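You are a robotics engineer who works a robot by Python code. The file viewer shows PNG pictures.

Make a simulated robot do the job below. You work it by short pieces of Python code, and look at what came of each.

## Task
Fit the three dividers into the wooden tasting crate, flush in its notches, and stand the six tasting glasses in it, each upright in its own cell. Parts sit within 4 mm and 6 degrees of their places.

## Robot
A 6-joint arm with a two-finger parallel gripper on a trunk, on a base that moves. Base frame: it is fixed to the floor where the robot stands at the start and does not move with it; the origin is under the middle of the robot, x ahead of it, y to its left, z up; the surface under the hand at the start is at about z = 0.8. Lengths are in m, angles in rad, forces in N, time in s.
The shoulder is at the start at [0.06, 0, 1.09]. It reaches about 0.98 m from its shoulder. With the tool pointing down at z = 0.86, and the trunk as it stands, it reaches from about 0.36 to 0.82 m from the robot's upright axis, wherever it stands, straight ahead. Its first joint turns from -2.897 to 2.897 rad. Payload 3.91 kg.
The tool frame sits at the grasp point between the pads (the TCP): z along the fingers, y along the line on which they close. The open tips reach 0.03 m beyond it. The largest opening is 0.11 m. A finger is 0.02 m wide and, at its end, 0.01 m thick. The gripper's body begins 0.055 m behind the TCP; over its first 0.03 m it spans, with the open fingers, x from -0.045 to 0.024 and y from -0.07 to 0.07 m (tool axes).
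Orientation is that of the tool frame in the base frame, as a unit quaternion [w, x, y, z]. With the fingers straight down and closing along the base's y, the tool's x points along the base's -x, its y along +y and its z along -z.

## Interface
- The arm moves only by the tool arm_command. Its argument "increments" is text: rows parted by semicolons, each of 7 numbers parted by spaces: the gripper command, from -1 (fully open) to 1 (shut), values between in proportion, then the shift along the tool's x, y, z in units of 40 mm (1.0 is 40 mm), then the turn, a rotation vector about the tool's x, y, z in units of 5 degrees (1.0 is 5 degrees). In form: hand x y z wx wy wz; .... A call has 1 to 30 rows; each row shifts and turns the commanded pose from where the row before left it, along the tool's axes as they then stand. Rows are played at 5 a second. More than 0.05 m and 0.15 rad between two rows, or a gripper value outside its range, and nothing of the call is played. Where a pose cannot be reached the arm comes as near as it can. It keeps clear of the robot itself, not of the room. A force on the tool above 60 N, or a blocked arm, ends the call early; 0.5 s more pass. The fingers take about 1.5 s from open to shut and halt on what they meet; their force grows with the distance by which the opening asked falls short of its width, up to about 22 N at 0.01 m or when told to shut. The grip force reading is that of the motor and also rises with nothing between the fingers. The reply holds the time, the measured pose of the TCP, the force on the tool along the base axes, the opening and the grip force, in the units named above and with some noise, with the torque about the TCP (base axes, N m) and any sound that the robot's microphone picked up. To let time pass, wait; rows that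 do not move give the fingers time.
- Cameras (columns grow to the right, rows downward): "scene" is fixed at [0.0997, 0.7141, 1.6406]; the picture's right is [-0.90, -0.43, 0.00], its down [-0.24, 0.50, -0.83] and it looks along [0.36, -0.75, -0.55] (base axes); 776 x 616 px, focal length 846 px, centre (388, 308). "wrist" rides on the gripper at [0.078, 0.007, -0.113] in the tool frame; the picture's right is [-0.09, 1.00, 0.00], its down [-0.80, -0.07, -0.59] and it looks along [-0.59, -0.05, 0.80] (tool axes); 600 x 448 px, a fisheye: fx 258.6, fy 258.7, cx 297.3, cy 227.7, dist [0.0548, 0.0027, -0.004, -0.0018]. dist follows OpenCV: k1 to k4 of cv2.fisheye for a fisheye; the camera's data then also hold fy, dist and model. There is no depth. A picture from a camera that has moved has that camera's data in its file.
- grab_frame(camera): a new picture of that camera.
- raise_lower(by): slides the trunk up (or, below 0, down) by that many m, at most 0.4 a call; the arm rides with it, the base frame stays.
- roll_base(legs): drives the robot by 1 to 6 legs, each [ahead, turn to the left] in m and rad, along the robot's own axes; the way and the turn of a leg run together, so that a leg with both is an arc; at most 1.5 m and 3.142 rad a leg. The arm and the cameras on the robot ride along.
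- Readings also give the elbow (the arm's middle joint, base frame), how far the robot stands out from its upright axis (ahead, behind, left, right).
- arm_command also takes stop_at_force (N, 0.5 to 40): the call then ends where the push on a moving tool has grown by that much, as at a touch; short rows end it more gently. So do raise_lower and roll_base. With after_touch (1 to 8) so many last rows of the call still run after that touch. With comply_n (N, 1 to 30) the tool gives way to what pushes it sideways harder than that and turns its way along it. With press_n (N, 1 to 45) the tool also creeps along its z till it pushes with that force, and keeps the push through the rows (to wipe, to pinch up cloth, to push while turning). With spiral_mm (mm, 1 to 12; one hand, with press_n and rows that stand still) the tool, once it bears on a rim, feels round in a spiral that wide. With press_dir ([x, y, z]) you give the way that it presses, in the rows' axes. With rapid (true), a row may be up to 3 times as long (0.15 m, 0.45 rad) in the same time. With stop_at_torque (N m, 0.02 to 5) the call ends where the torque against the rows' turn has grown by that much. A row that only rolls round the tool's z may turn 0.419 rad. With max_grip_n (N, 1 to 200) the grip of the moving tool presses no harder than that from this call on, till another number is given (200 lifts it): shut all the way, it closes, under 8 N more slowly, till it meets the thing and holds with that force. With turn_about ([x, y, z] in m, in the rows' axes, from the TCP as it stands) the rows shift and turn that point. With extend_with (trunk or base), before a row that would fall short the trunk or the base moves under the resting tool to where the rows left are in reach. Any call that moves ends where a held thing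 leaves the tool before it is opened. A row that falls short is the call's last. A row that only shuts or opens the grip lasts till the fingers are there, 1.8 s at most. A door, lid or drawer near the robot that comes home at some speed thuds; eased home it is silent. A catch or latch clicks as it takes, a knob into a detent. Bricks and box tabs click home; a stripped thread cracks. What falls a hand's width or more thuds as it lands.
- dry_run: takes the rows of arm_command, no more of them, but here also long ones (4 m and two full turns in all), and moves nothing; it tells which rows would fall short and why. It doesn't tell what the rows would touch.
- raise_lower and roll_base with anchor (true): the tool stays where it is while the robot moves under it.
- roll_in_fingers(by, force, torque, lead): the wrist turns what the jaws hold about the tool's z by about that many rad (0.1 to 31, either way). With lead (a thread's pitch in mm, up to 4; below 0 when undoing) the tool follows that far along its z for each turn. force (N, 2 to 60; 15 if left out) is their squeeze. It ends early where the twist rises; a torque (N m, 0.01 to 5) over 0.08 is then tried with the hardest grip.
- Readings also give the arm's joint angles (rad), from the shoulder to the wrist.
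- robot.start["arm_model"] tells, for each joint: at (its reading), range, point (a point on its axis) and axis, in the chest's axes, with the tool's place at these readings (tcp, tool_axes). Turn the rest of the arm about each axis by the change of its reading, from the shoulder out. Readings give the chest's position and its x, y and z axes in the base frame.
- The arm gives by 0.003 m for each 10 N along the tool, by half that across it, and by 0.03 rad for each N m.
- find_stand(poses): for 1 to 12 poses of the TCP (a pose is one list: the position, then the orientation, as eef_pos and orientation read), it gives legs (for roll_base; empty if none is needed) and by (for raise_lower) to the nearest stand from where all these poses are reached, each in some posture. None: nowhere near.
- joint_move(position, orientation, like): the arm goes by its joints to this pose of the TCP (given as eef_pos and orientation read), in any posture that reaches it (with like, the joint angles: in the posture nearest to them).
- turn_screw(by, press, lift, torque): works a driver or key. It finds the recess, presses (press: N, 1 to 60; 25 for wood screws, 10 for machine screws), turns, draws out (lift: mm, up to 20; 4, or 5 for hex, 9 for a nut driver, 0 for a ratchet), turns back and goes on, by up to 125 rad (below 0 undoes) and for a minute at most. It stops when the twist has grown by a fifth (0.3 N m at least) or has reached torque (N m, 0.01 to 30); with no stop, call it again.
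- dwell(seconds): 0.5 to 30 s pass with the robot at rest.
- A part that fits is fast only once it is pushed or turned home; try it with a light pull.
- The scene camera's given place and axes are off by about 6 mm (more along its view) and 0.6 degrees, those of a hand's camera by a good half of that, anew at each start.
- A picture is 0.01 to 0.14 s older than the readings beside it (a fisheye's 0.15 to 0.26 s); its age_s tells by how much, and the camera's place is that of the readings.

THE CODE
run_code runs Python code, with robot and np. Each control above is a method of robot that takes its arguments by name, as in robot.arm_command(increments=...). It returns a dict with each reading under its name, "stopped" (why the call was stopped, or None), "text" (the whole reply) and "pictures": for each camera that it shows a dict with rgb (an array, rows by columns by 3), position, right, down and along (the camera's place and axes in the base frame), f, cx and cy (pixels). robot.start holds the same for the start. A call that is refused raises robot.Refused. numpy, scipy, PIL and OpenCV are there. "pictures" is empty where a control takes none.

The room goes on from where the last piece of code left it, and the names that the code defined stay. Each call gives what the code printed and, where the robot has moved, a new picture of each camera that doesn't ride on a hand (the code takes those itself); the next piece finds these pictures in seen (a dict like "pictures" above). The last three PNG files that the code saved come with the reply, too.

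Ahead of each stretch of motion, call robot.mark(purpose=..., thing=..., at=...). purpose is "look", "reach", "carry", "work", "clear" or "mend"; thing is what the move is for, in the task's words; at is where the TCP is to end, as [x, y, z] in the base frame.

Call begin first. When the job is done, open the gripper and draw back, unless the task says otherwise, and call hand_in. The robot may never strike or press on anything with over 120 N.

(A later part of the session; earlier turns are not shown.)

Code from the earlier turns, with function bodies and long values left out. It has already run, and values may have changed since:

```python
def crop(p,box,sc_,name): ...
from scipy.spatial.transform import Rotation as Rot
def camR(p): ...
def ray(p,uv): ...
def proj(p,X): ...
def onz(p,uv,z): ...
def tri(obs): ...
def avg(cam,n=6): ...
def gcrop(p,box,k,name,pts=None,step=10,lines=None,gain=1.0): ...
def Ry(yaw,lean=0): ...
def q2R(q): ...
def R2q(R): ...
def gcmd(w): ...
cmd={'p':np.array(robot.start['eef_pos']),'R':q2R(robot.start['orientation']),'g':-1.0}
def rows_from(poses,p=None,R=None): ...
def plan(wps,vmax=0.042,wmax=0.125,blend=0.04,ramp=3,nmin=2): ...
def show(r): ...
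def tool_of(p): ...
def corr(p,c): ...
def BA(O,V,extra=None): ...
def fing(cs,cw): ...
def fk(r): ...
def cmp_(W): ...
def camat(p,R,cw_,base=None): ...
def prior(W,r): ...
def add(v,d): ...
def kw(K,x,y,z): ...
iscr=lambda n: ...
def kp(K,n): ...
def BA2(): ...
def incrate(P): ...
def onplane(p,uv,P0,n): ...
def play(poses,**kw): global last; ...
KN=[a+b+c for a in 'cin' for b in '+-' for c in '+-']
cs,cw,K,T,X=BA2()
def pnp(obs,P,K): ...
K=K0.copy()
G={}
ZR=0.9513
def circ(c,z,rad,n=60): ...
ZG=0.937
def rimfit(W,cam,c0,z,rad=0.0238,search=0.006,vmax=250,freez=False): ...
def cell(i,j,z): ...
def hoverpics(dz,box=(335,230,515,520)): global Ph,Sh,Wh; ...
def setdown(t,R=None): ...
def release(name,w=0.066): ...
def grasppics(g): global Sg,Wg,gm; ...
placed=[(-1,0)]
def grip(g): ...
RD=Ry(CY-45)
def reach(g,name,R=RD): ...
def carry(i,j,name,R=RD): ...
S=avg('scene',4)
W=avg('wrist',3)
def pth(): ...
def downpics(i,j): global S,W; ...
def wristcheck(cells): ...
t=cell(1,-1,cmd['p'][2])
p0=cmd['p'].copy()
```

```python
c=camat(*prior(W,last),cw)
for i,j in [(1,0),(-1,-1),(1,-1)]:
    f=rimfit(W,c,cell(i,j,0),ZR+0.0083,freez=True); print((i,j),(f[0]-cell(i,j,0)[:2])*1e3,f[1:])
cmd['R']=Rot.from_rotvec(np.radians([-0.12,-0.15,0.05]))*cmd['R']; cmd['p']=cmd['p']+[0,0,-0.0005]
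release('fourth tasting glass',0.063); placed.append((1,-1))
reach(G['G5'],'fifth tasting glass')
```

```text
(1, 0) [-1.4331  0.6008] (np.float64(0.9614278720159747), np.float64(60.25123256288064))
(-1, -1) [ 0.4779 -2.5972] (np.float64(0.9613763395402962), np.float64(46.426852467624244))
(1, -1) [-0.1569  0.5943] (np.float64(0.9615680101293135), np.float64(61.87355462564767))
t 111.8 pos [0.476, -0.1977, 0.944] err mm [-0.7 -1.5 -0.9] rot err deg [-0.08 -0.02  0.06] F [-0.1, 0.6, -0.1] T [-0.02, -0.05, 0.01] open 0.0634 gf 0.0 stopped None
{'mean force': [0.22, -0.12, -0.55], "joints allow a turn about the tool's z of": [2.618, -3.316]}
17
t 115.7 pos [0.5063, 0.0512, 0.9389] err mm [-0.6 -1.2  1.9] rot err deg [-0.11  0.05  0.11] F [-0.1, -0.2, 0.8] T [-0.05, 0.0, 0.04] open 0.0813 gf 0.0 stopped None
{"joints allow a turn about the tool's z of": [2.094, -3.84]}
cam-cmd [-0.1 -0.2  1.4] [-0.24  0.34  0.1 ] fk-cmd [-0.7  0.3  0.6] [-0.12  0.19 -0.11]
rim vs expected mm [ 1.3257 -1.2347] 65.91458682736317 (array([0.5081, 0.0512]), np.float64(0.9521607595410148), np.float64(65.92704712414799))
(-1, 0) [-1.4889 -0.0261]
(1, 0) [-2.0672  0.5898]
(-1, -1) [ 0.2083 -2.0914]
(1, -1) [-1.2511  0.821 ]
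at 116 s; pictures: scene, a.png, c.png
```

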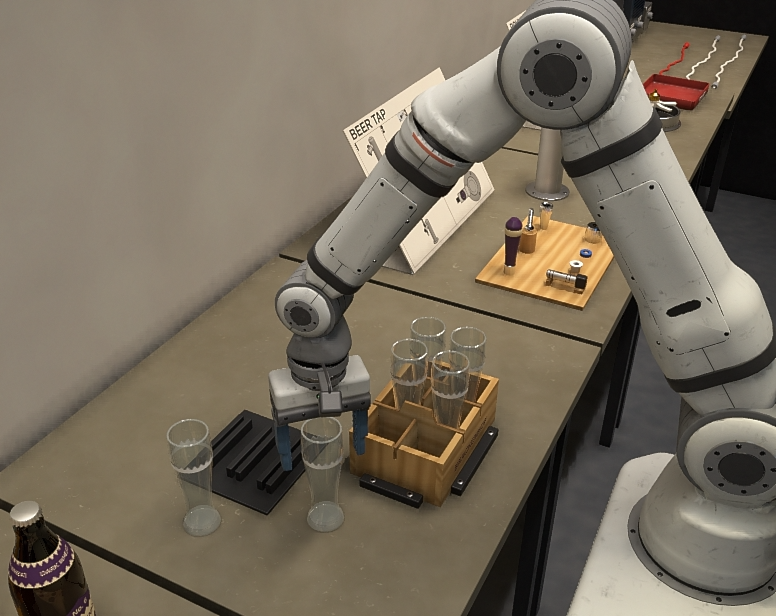

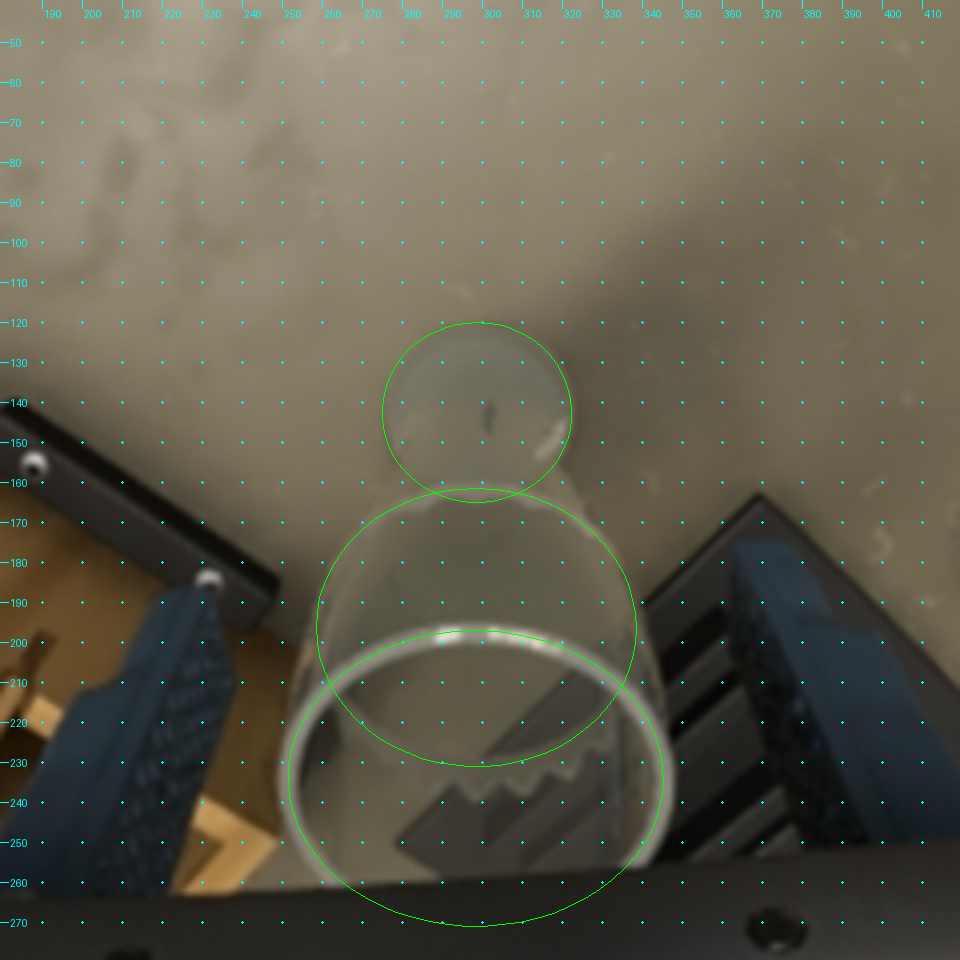

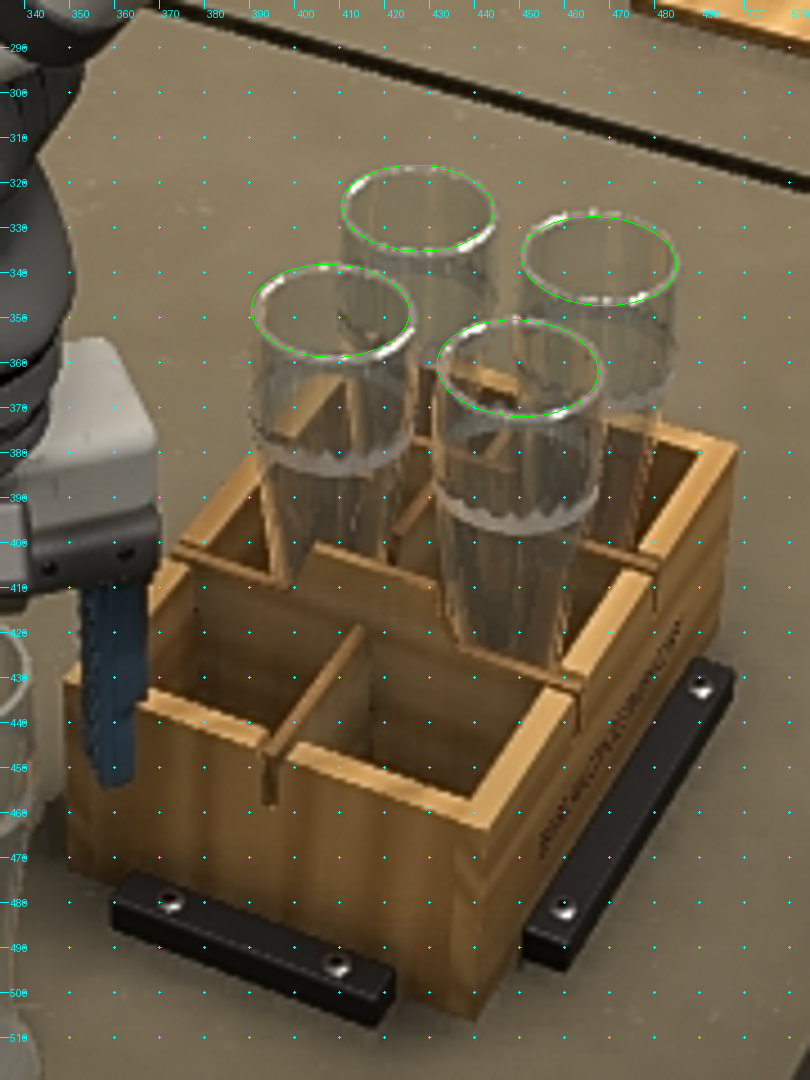

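```python
grip(G['G5'])
cmd['p']=cmd['p']+np.array([-0.0003,0,0.0005])
carry(-1,1,'fifth tasting glass')
```

```text
t 117.6 pos [0.5074, 0.051, 0.9375] err mm [-0.8 -0.1  0.5] rot err deg [-0.11  0.05  0.11] F [0.1, -0.7, 1.2] T [0.01, 0.05, -0.01] open 0.0512 gf 10.1 stopped None
{"joints allow a turn about the tool's z of": [2.094, -3.84]}
15
t 121.0 pos [0.4176, -0.0707, 1.047] err mm [-0.3  0.3  1. ] rot err deg [-0.17  0.2   0.11] F [1.3, -0.2, -1.3] T [-0.01, 0.0, 0.01] open 0.0512 gf 10.3 stopped None
{"joints allow a turn about the tool's z of": [2.269, -3.491]}
cam-cmd [ 1.2  2.1 -1.1] [-0.11  0.2   0.13] fk-cmd [ 0.   0.4 -0.9] [-0.18  0.12 -0.06]
rim off wrist [-0.4677  0.1393]
at 121 s; pictures: scene, b.png, c.png
```

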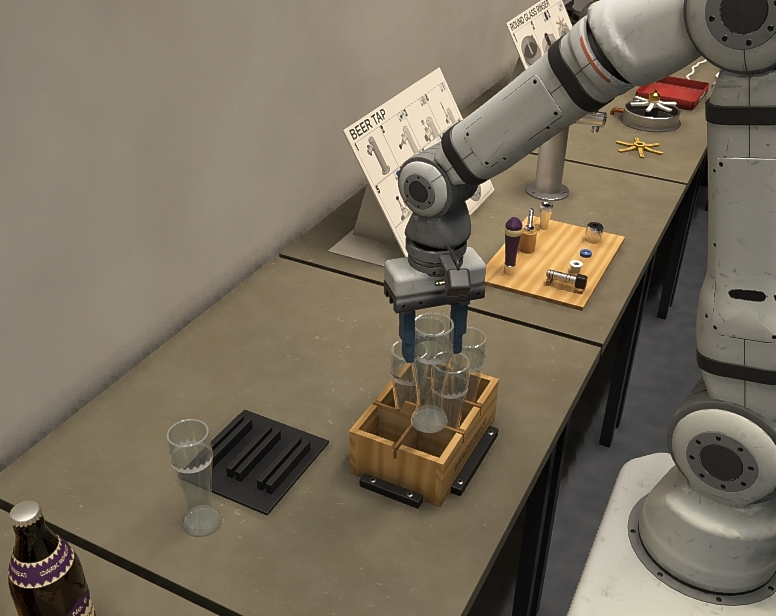

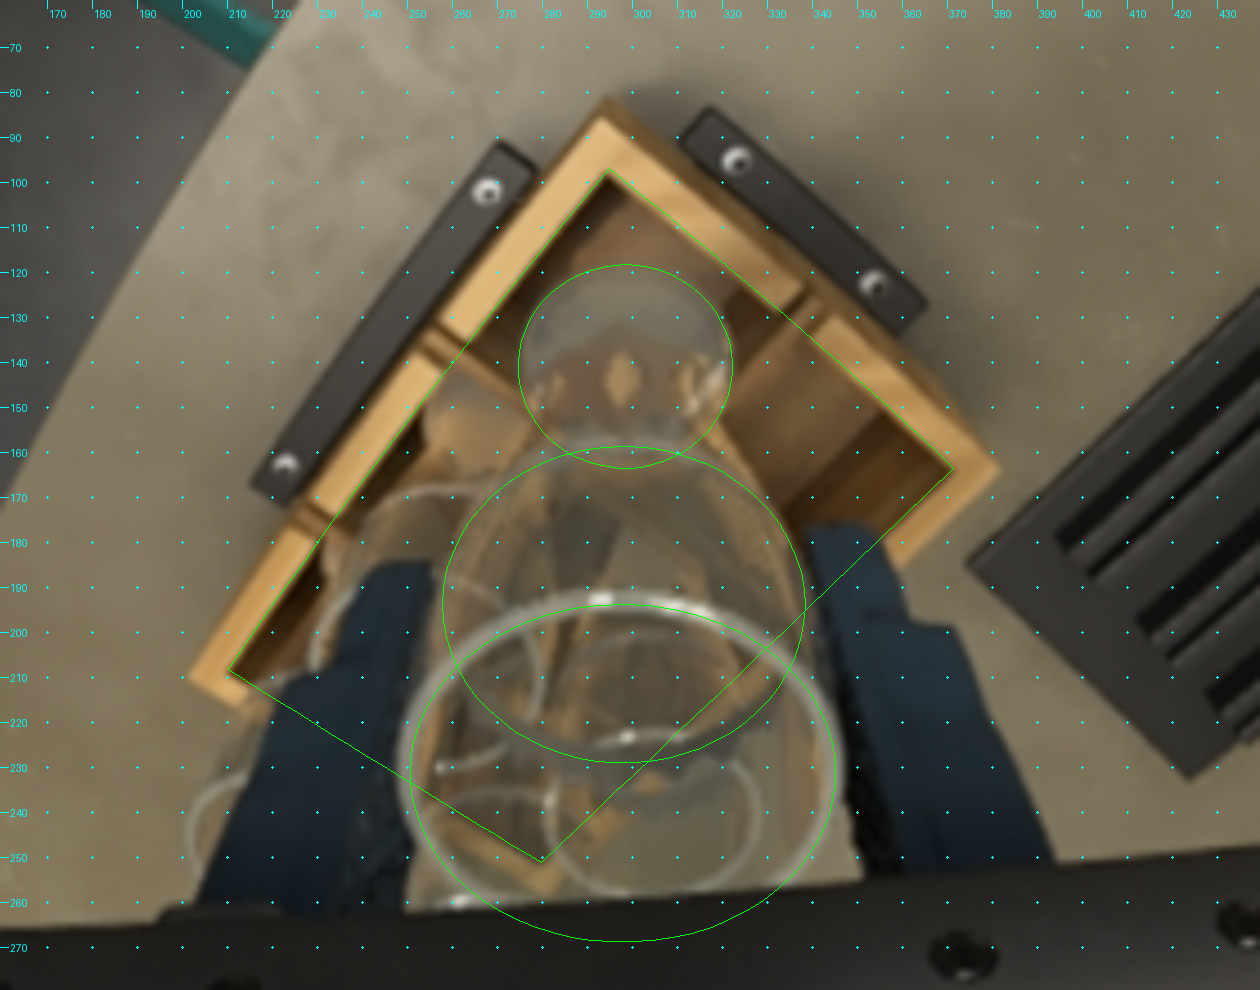

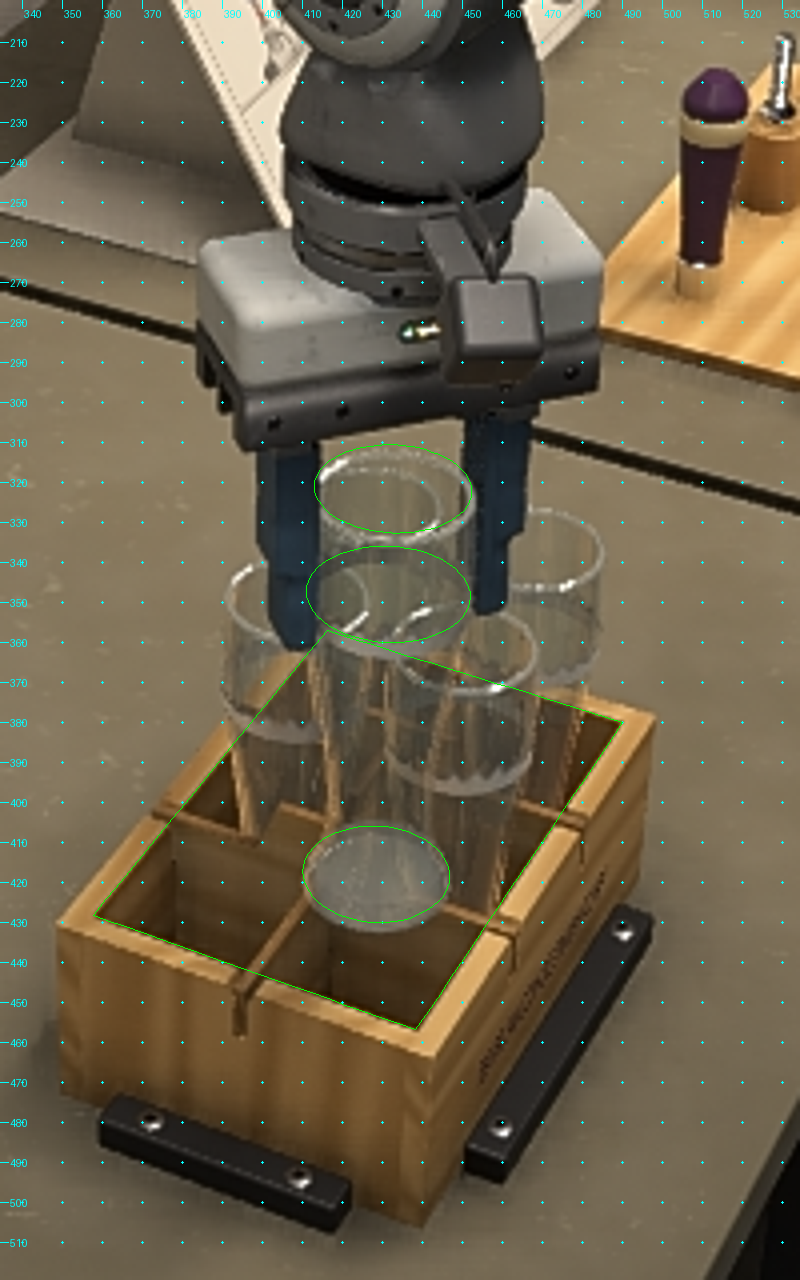

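```python
cmd['p']=cmd['p']+np.array([-0.0005,0.0005,0])
r=setdown(cell(-1,1,ZG+0.0083),RD); downpics(-1,1); wristcheck([(-1,1)])
```

```text
t 126.1 pos [0.4174, -0.0721, 0.9475] err mm [-0.5 -1.1  5.2] rot err deg [-0.11  0.05  0.11] F [-0.4, 0.2, -0.7] T [0.0, -0.01, -0.03] open 0.0512 gf 10.5 stopped stopped in row 22: the force on the tool changed by as much as was asked; the commanded pose now lies on the row's line, as far along as the tool got
{"joints allow a turn about the tool's z of": [2.269, -3.491], 'stopped in row 22': "the force on the tool changed by as much as was asked; the commanded pose now lies on the row's line, as far along as the tool got"}
expected z 0.9453
cam-cmd [ 1.2 -0.2 -1.1] [-0.18  0.18  0.11] fk-cmd [-0.7 -1.2 -0.6] [-0.17  0.13  0.04]
(-1, 0) scene [3.7319 2.2101]
(1, 0) scene [1.5498 4.3911]
(-1, -1) scene [ 0.1764 -6.8273]
(1, -1) scene [4.3625 8.7375]
(-1, 1) scene [-1.546   0.1098]
(-1, 1) wrist [ 0.3899 -1.1199]
at 126 s; pictures: scene, c.png, b.png
```

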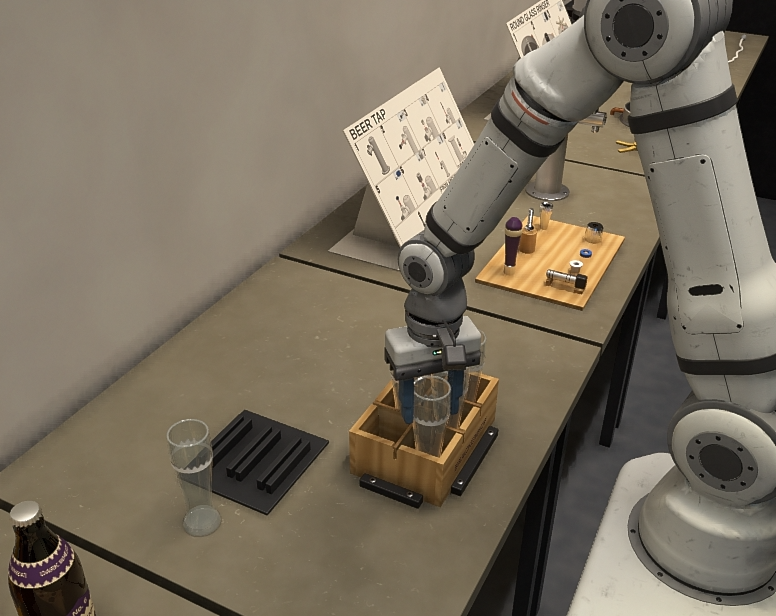

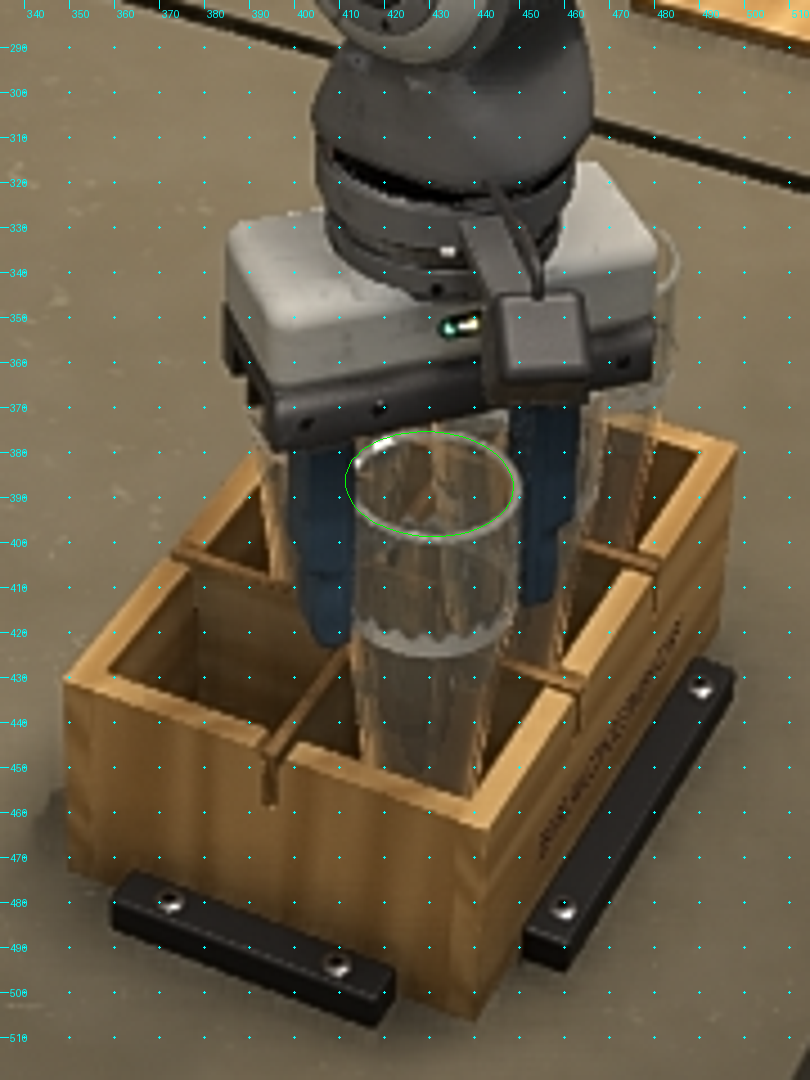

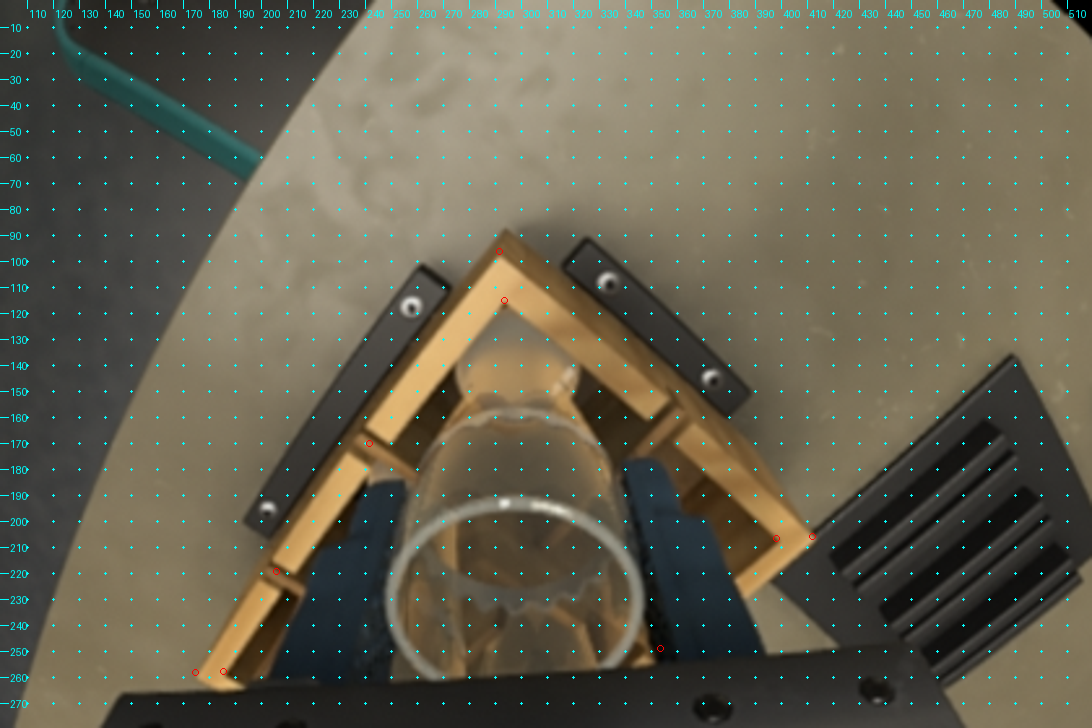

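```python
cmd['p']=cmd['p']+np.array([0,-0.0006,-0.0004])
release('fifth tasting glass',0.063); placed.append((-1,1))
reach(G['G6'],'sixth tasting glass')
```

```text
t 126.6 pos [0.4176, -0.0721, 0.9474] err mm [-0.3 -0.5  0.9] rot err deg [-0.17  0.2   0.11] F [0.1, 0.7, 0.5] T [0.0, -0.01, -0.02] open 0.0633 gf 0.0 stopped None
{'mean force': [-0.12, -0.03, -0.38], "joints allow a turn about the tool's z of": [2.269, -3.491]}
18
t 130.7 pos [0.6492, 0.1293, 0.9355] err mm [ 1.6 -0.3 -1.5] rot err deg [ 0.06 -0.15 -0.15] F [-0.8, 0.0, 0.1] T [0.01, -0.01, 0.04] open 0.0811 gf 0.0 stopped None
{"joints allow a turn about the tool's z of": [1.92, -4.014]}
cam-cmd [ 2.9  2.  -0.4] [ 0.06 -0.05  0.07] fk-cmd [ 0.7  0.3 -1.2] [ 0.1  -0.06 -0.05]
rim vs expected mm [-0.5748 -1.4479] 63.070250060888725 (array([0.647 , 0.1281]), np.float64(0.9522152787135035), np.float64(63.400696265360985))
(-1, 0) [-1.4824 -0.0412]
(1, 0) [-2.0673  0.5897]
(-1, -1) [ 0.2081 -2.0916]
(1, -1) [-1.2511  0.8209]
(-1, 1) [-1.6844  0.4907]
at 131 s; pictures: scene, a.png, c.png
```

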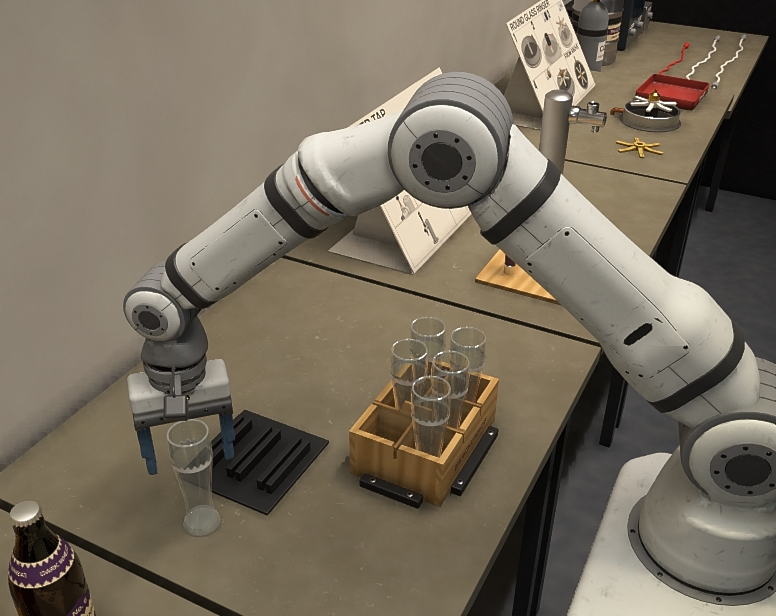

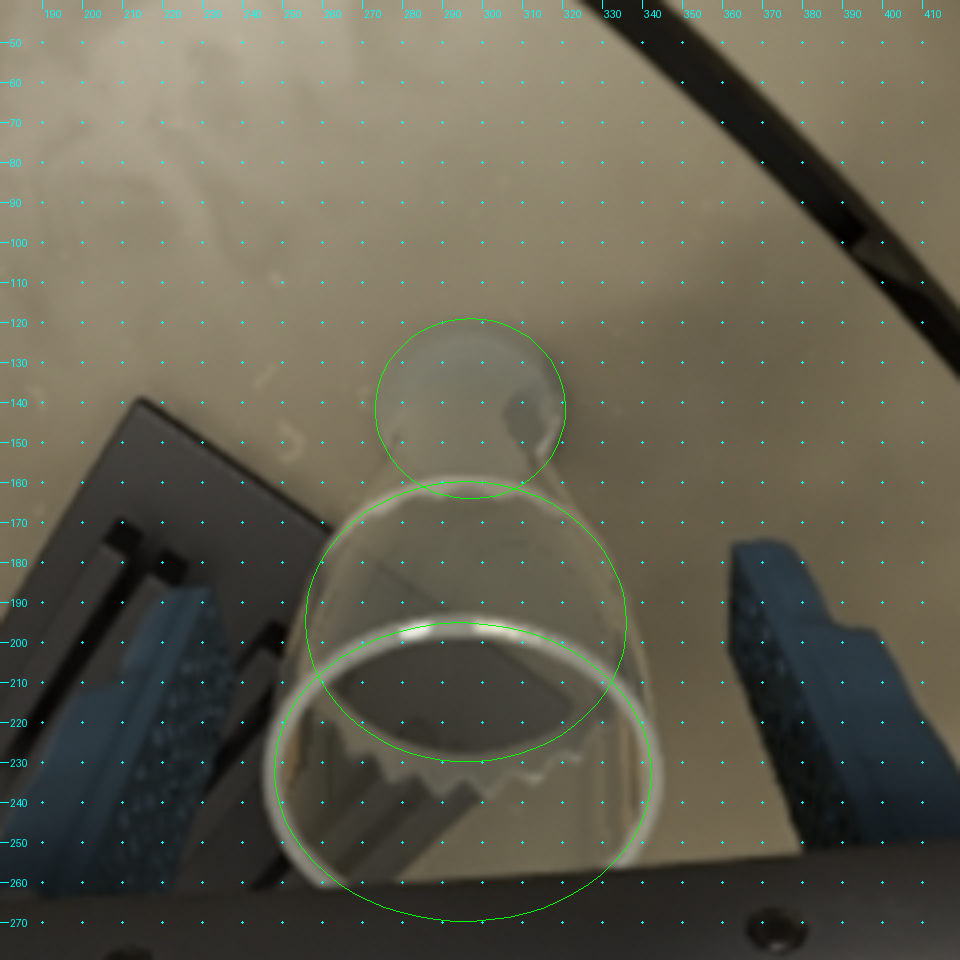

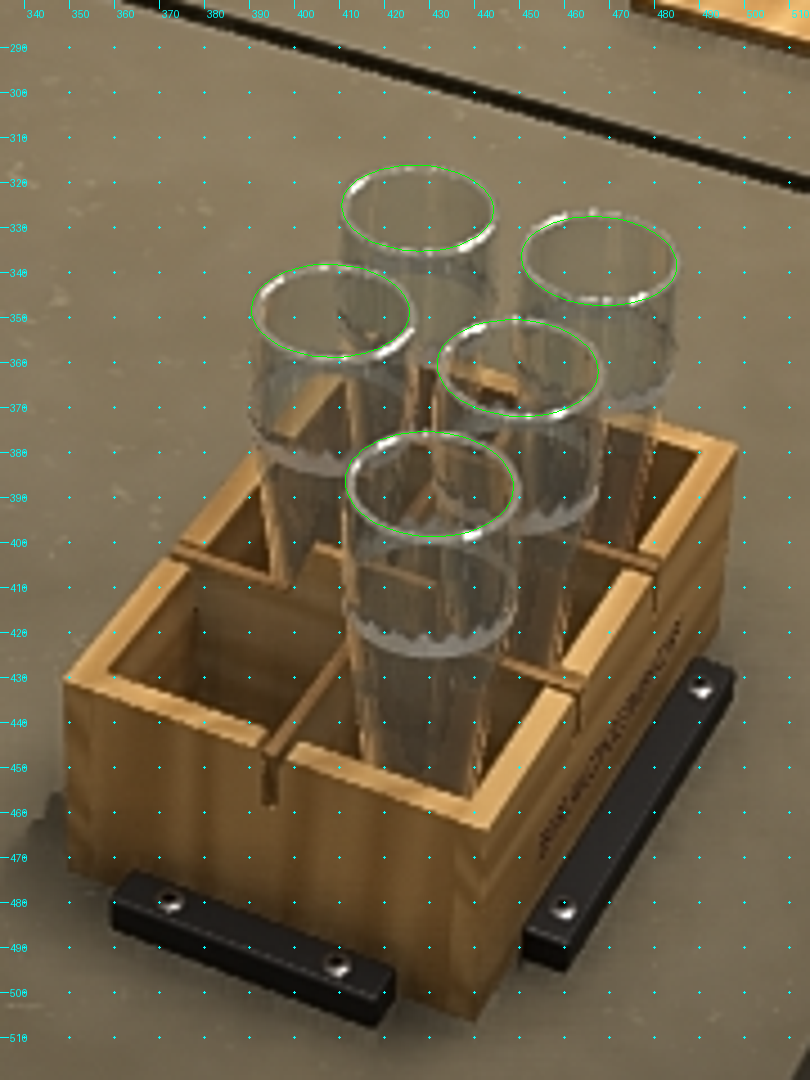

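```python
grip(G['G6'])
cmd['p']=cmd['p']+np.array([0.0005,0,-0.0005])
carry(1,1,'sixth tasting glass')
```

```text
t 132.5 pos [0.6477, 0.1275, 0.9368] err mm [ 0.7 -0.6 -0.2] rot err deg [ 0.11 -0.05 -0.15] F [0.0, -0.2, 1.7] T [-0.04, 0.01, -0.02] open 0.0496 gf 11.4 stopped None
{"joints allow a turn about the tool's z of": [1.92, -4.014]}
19
t 136.7 pos [0.4804, -0.0724, 1.0486] err mm [ 1.  -0.   2.6] rot err deg [ 0.11 -0.05  0.  ] F [0.6, -0.7, -1.6] T [-0.02, -0.01, -0.04] open 0.0496 gf 11.0 stopped None
{"joints allow a turn about the tool's z of": [2.269, -3.665]}
cam-cmd [ 1.3 -0.4  2.6] [-0.03 -0.09  0.03] fk-cmd [-0.3 -0.8  1.9] [ 0.11 -0.1  -0.09]
rim off wrist [-0.2449 -0.1845]
at 137 s; pictures: scene, b.png, c.png
```

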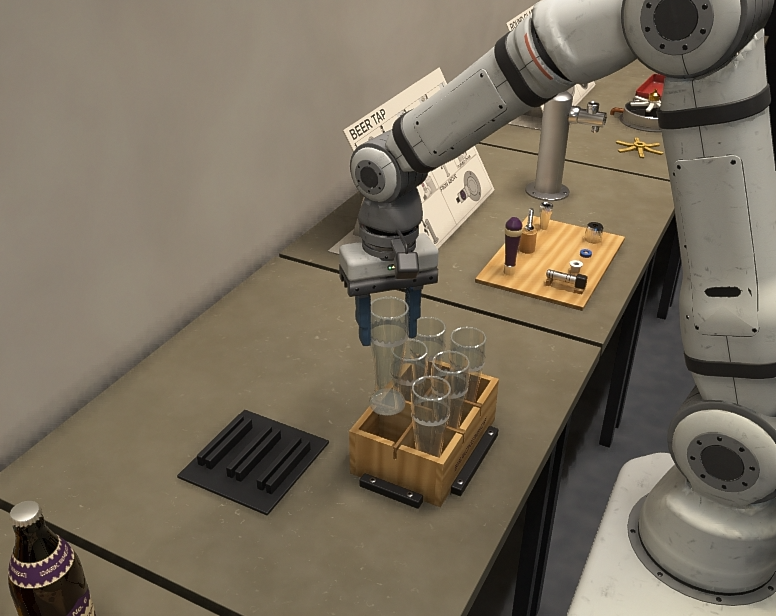

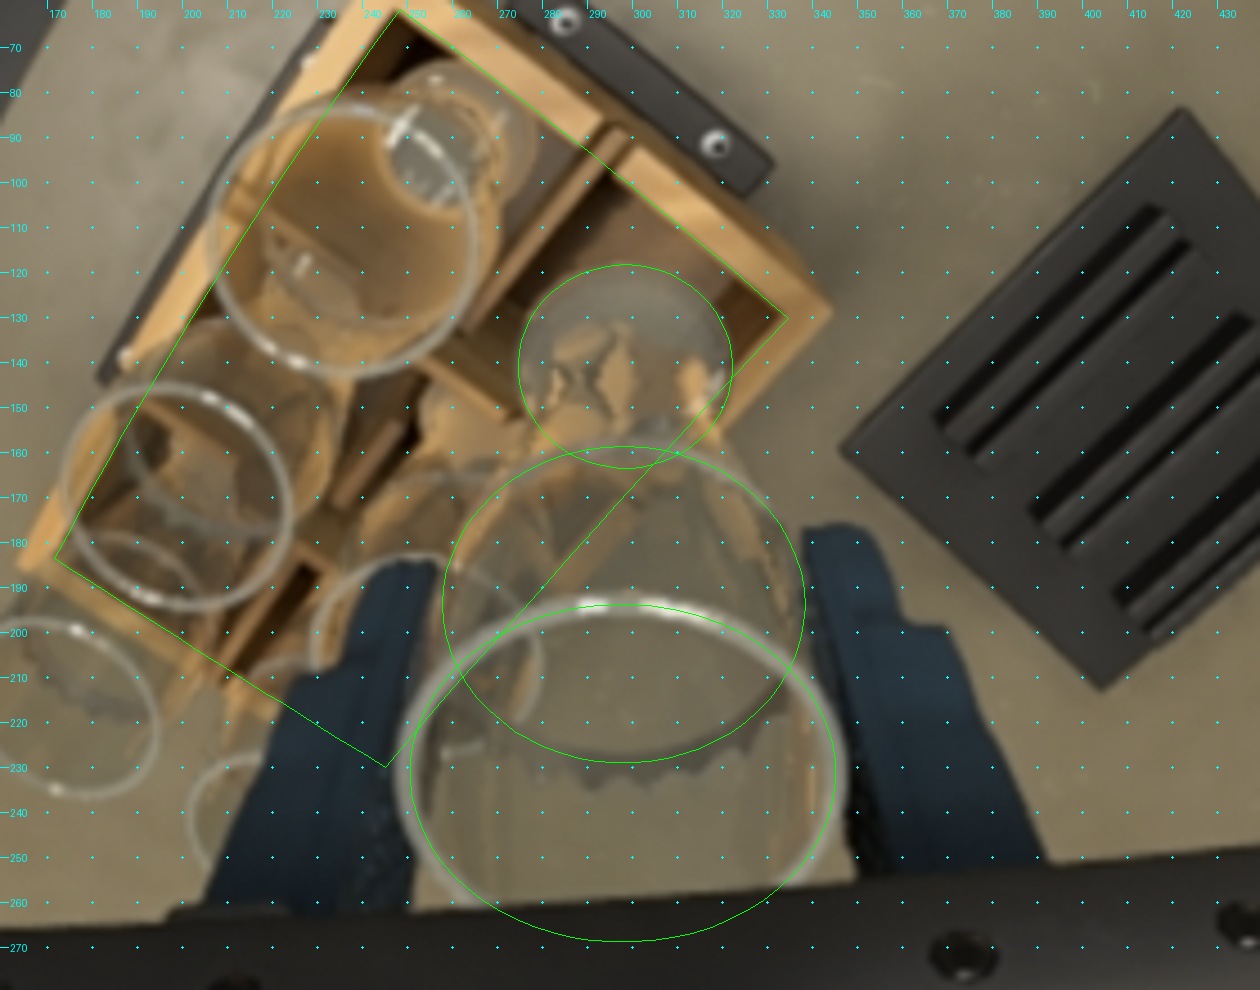

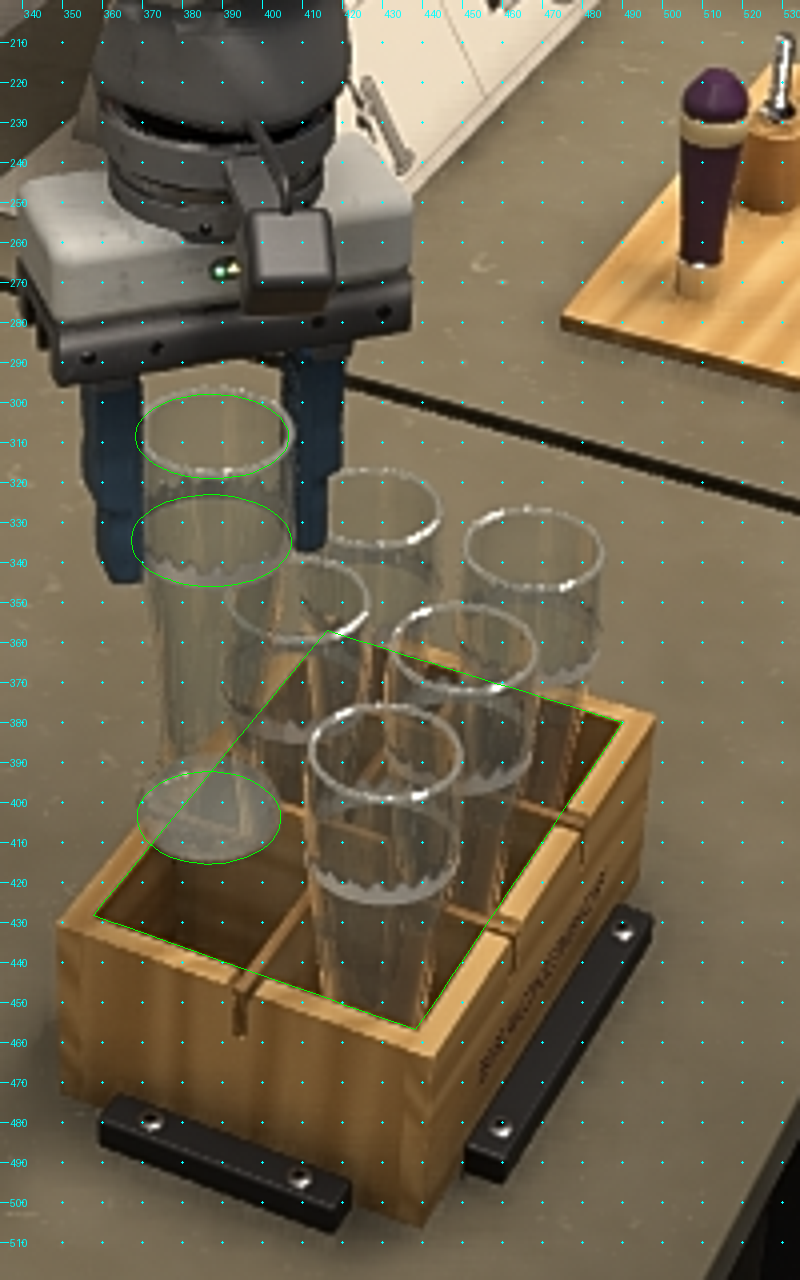

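```python
Wh6,Ph6=Wh,Ph
cmd['p']=cmd['p']+np.array([0,-0.0003,0.002])
r=setdown(cell(1,1,ZG+0.0078),RD); downpics(1,1); wristcheck([(1,1),(-1,1)])
```

```text
t 141.7 pos [0.4789, -0.0744, 0.9463] err mm [-0.5 -2.   4.5] rot err deg [-0.05 -0.11 -0.15] F [0.8, -0.4, -1.7] T [-0.01, -0.02, 0.0] open 0.0496 gf 11.0 stopped stopped in row 22: the force on the tool changed by as much as was asked; the commanded pose now lies on the row's line, as far along as the tool got
{"joints allow a turn about the tool's z of": [2.269, -3.665], 'stopped in row 22': "the force on the tool changed by as much as was asked; the commanded pose now lies on the row's line, as far along as the tool got"}
expected z 0.9448000000000001
cam-cmd [ 0.6  0.2 -0.9] [ 0.05 -0.02  0.08] fk-cmd [-0.5 -0.9 -1.3] [ 0.1   0.01 -0.12]
(-1, 0) scene [-1.496  -0.0297]
(1, 0) scene [-1.4061  2.411 ]
(-1, -1) scene [ 0.1514 -1.8967]
(1, -1) scene [-1.331   0.4568]
(-1, 1) scene [-1.7342  0.4625]
(1, 1) scene [-0.9536  0.1601]
(1, 1) wrist [-0.164  -1.0919]
(-1, 1) wrist [-2.1829 -1.4251]
at 142 s; pictures: scene, c.png, b.png
```

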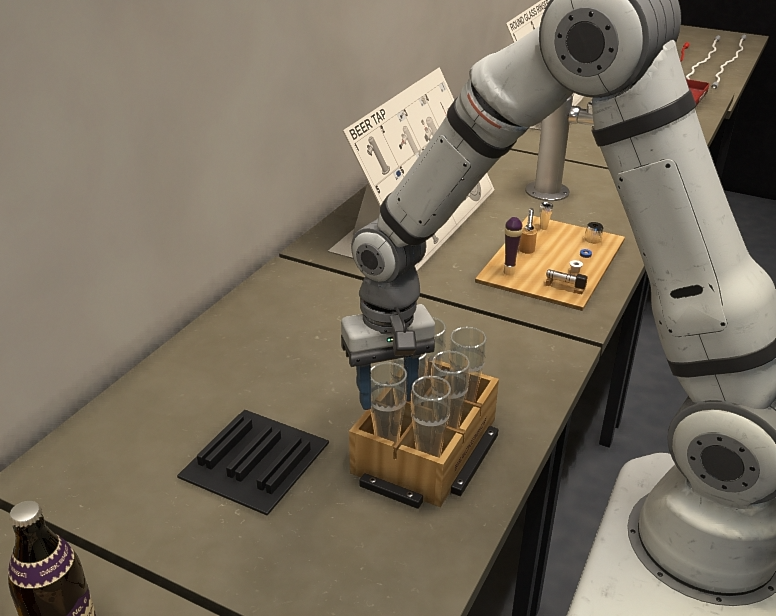

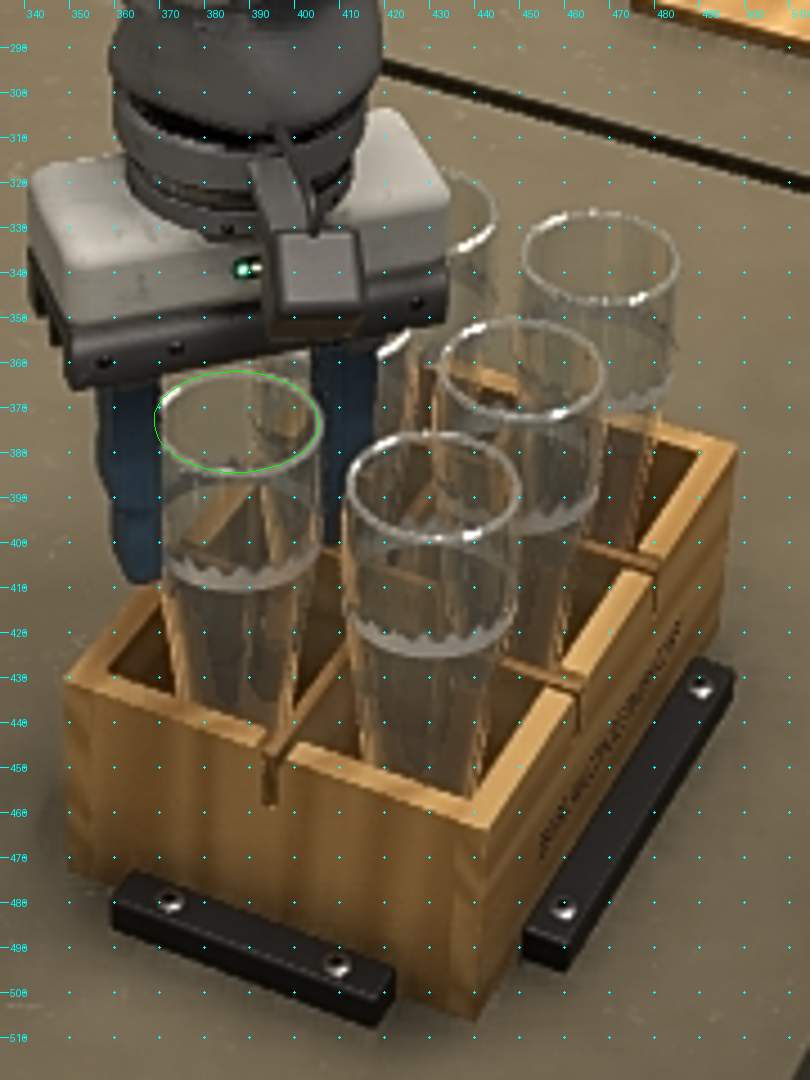

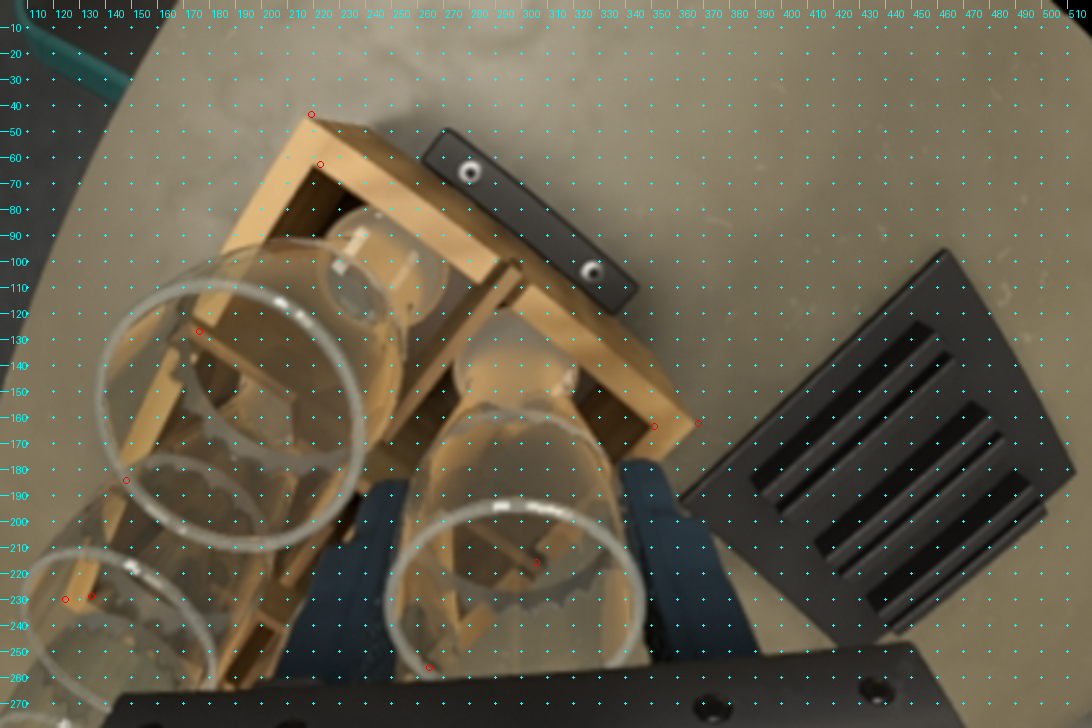

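```python
release('sixth tasting glass',0.063); placed.append((1,1))
p0=cmd['p'].copy(); e=(0.50,-0.17,1.13)
robot.mark(purpose='clear',thing='sixth tasting glass',at=list(e))
r=play(plan([((p0[0],p0[1],1.005),None,None,0),((p0[0],p0[1],1.06),None,gcmd(0.08),0.04),(e,None,-1.0)],vmax=0.03,ramp=4))
SF=avg('scene',8); WF=avg('wrist',8); Sc=corr(SF,cs); PF=prior(WF,r); c=camat(*PF,cw)
for i,j in placed:
    print((i,j),'scene',(rimfit(SF,Sc,cell(i,j,0),ZR+0.0083)[0]-cell(i,j,0)[:2])*1e3,'wrist',(rimfit(WF,c,cell(i,j,0),ZR+0.0083)[0]-cell(i,j,0)[:2])*1e3)
gcrop(SF,(335,300,515,520),5,'a.png'); gcrop(WF,(190,0,380,140),6,'b.png',pts=proj(c,[kp(K,n) for n in KN]))
```

```text
t 142.5 pos [0.4796, -0.0747, 0.9452] err mm [ 0.2 -2.3  0.2] rot err deg [-0.05 -0.11 -0.15] F [-0.2, -0.1, 0.1] T [0.01, -0.01, 0.03] open 0.0636 gf 0.0 stopped None
{'mean force': [-0.16, 0.24, -0.34], "joints allow a turn about the tool's z of": [2.269, -3.665]}
t 145.3 pos [0.4994, -0.1704, 1.1291] err mm [-0.6 -0.4 -0.9] rot err deg [ 0.32 -0.14 -0.04] F [-0.3, 0.4, 0.5] T [0.01, 0.01, 0.01] open 0.1104 gf 0.0 stopped None
{"joints allow a turn about the tool's z of": [2.443, -3.316]}
(-1, 0) scene [-1.4824 -0.0411] wrist [-1.0809 -1.5516]
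(1, 0) scene [-2.082   0.6395] wrist [-1.2616 -0.6916]
(-1, -1) scene [ 0.1706 -1.9922] wrist [ 0.3429 -4.0341]
(1, -1) scene [-1.277   0.8986] wrist [-0.4496 -1.1172]
(-1, 1) scene [-1.6818  0.4845] wrist [-1.5093 -0.5102]
(1, 1) scene [-1.0407  0.2828] wrist [-0.2081 -0.7212]
at 145 s; pictures: scene, a.png, b.png
```

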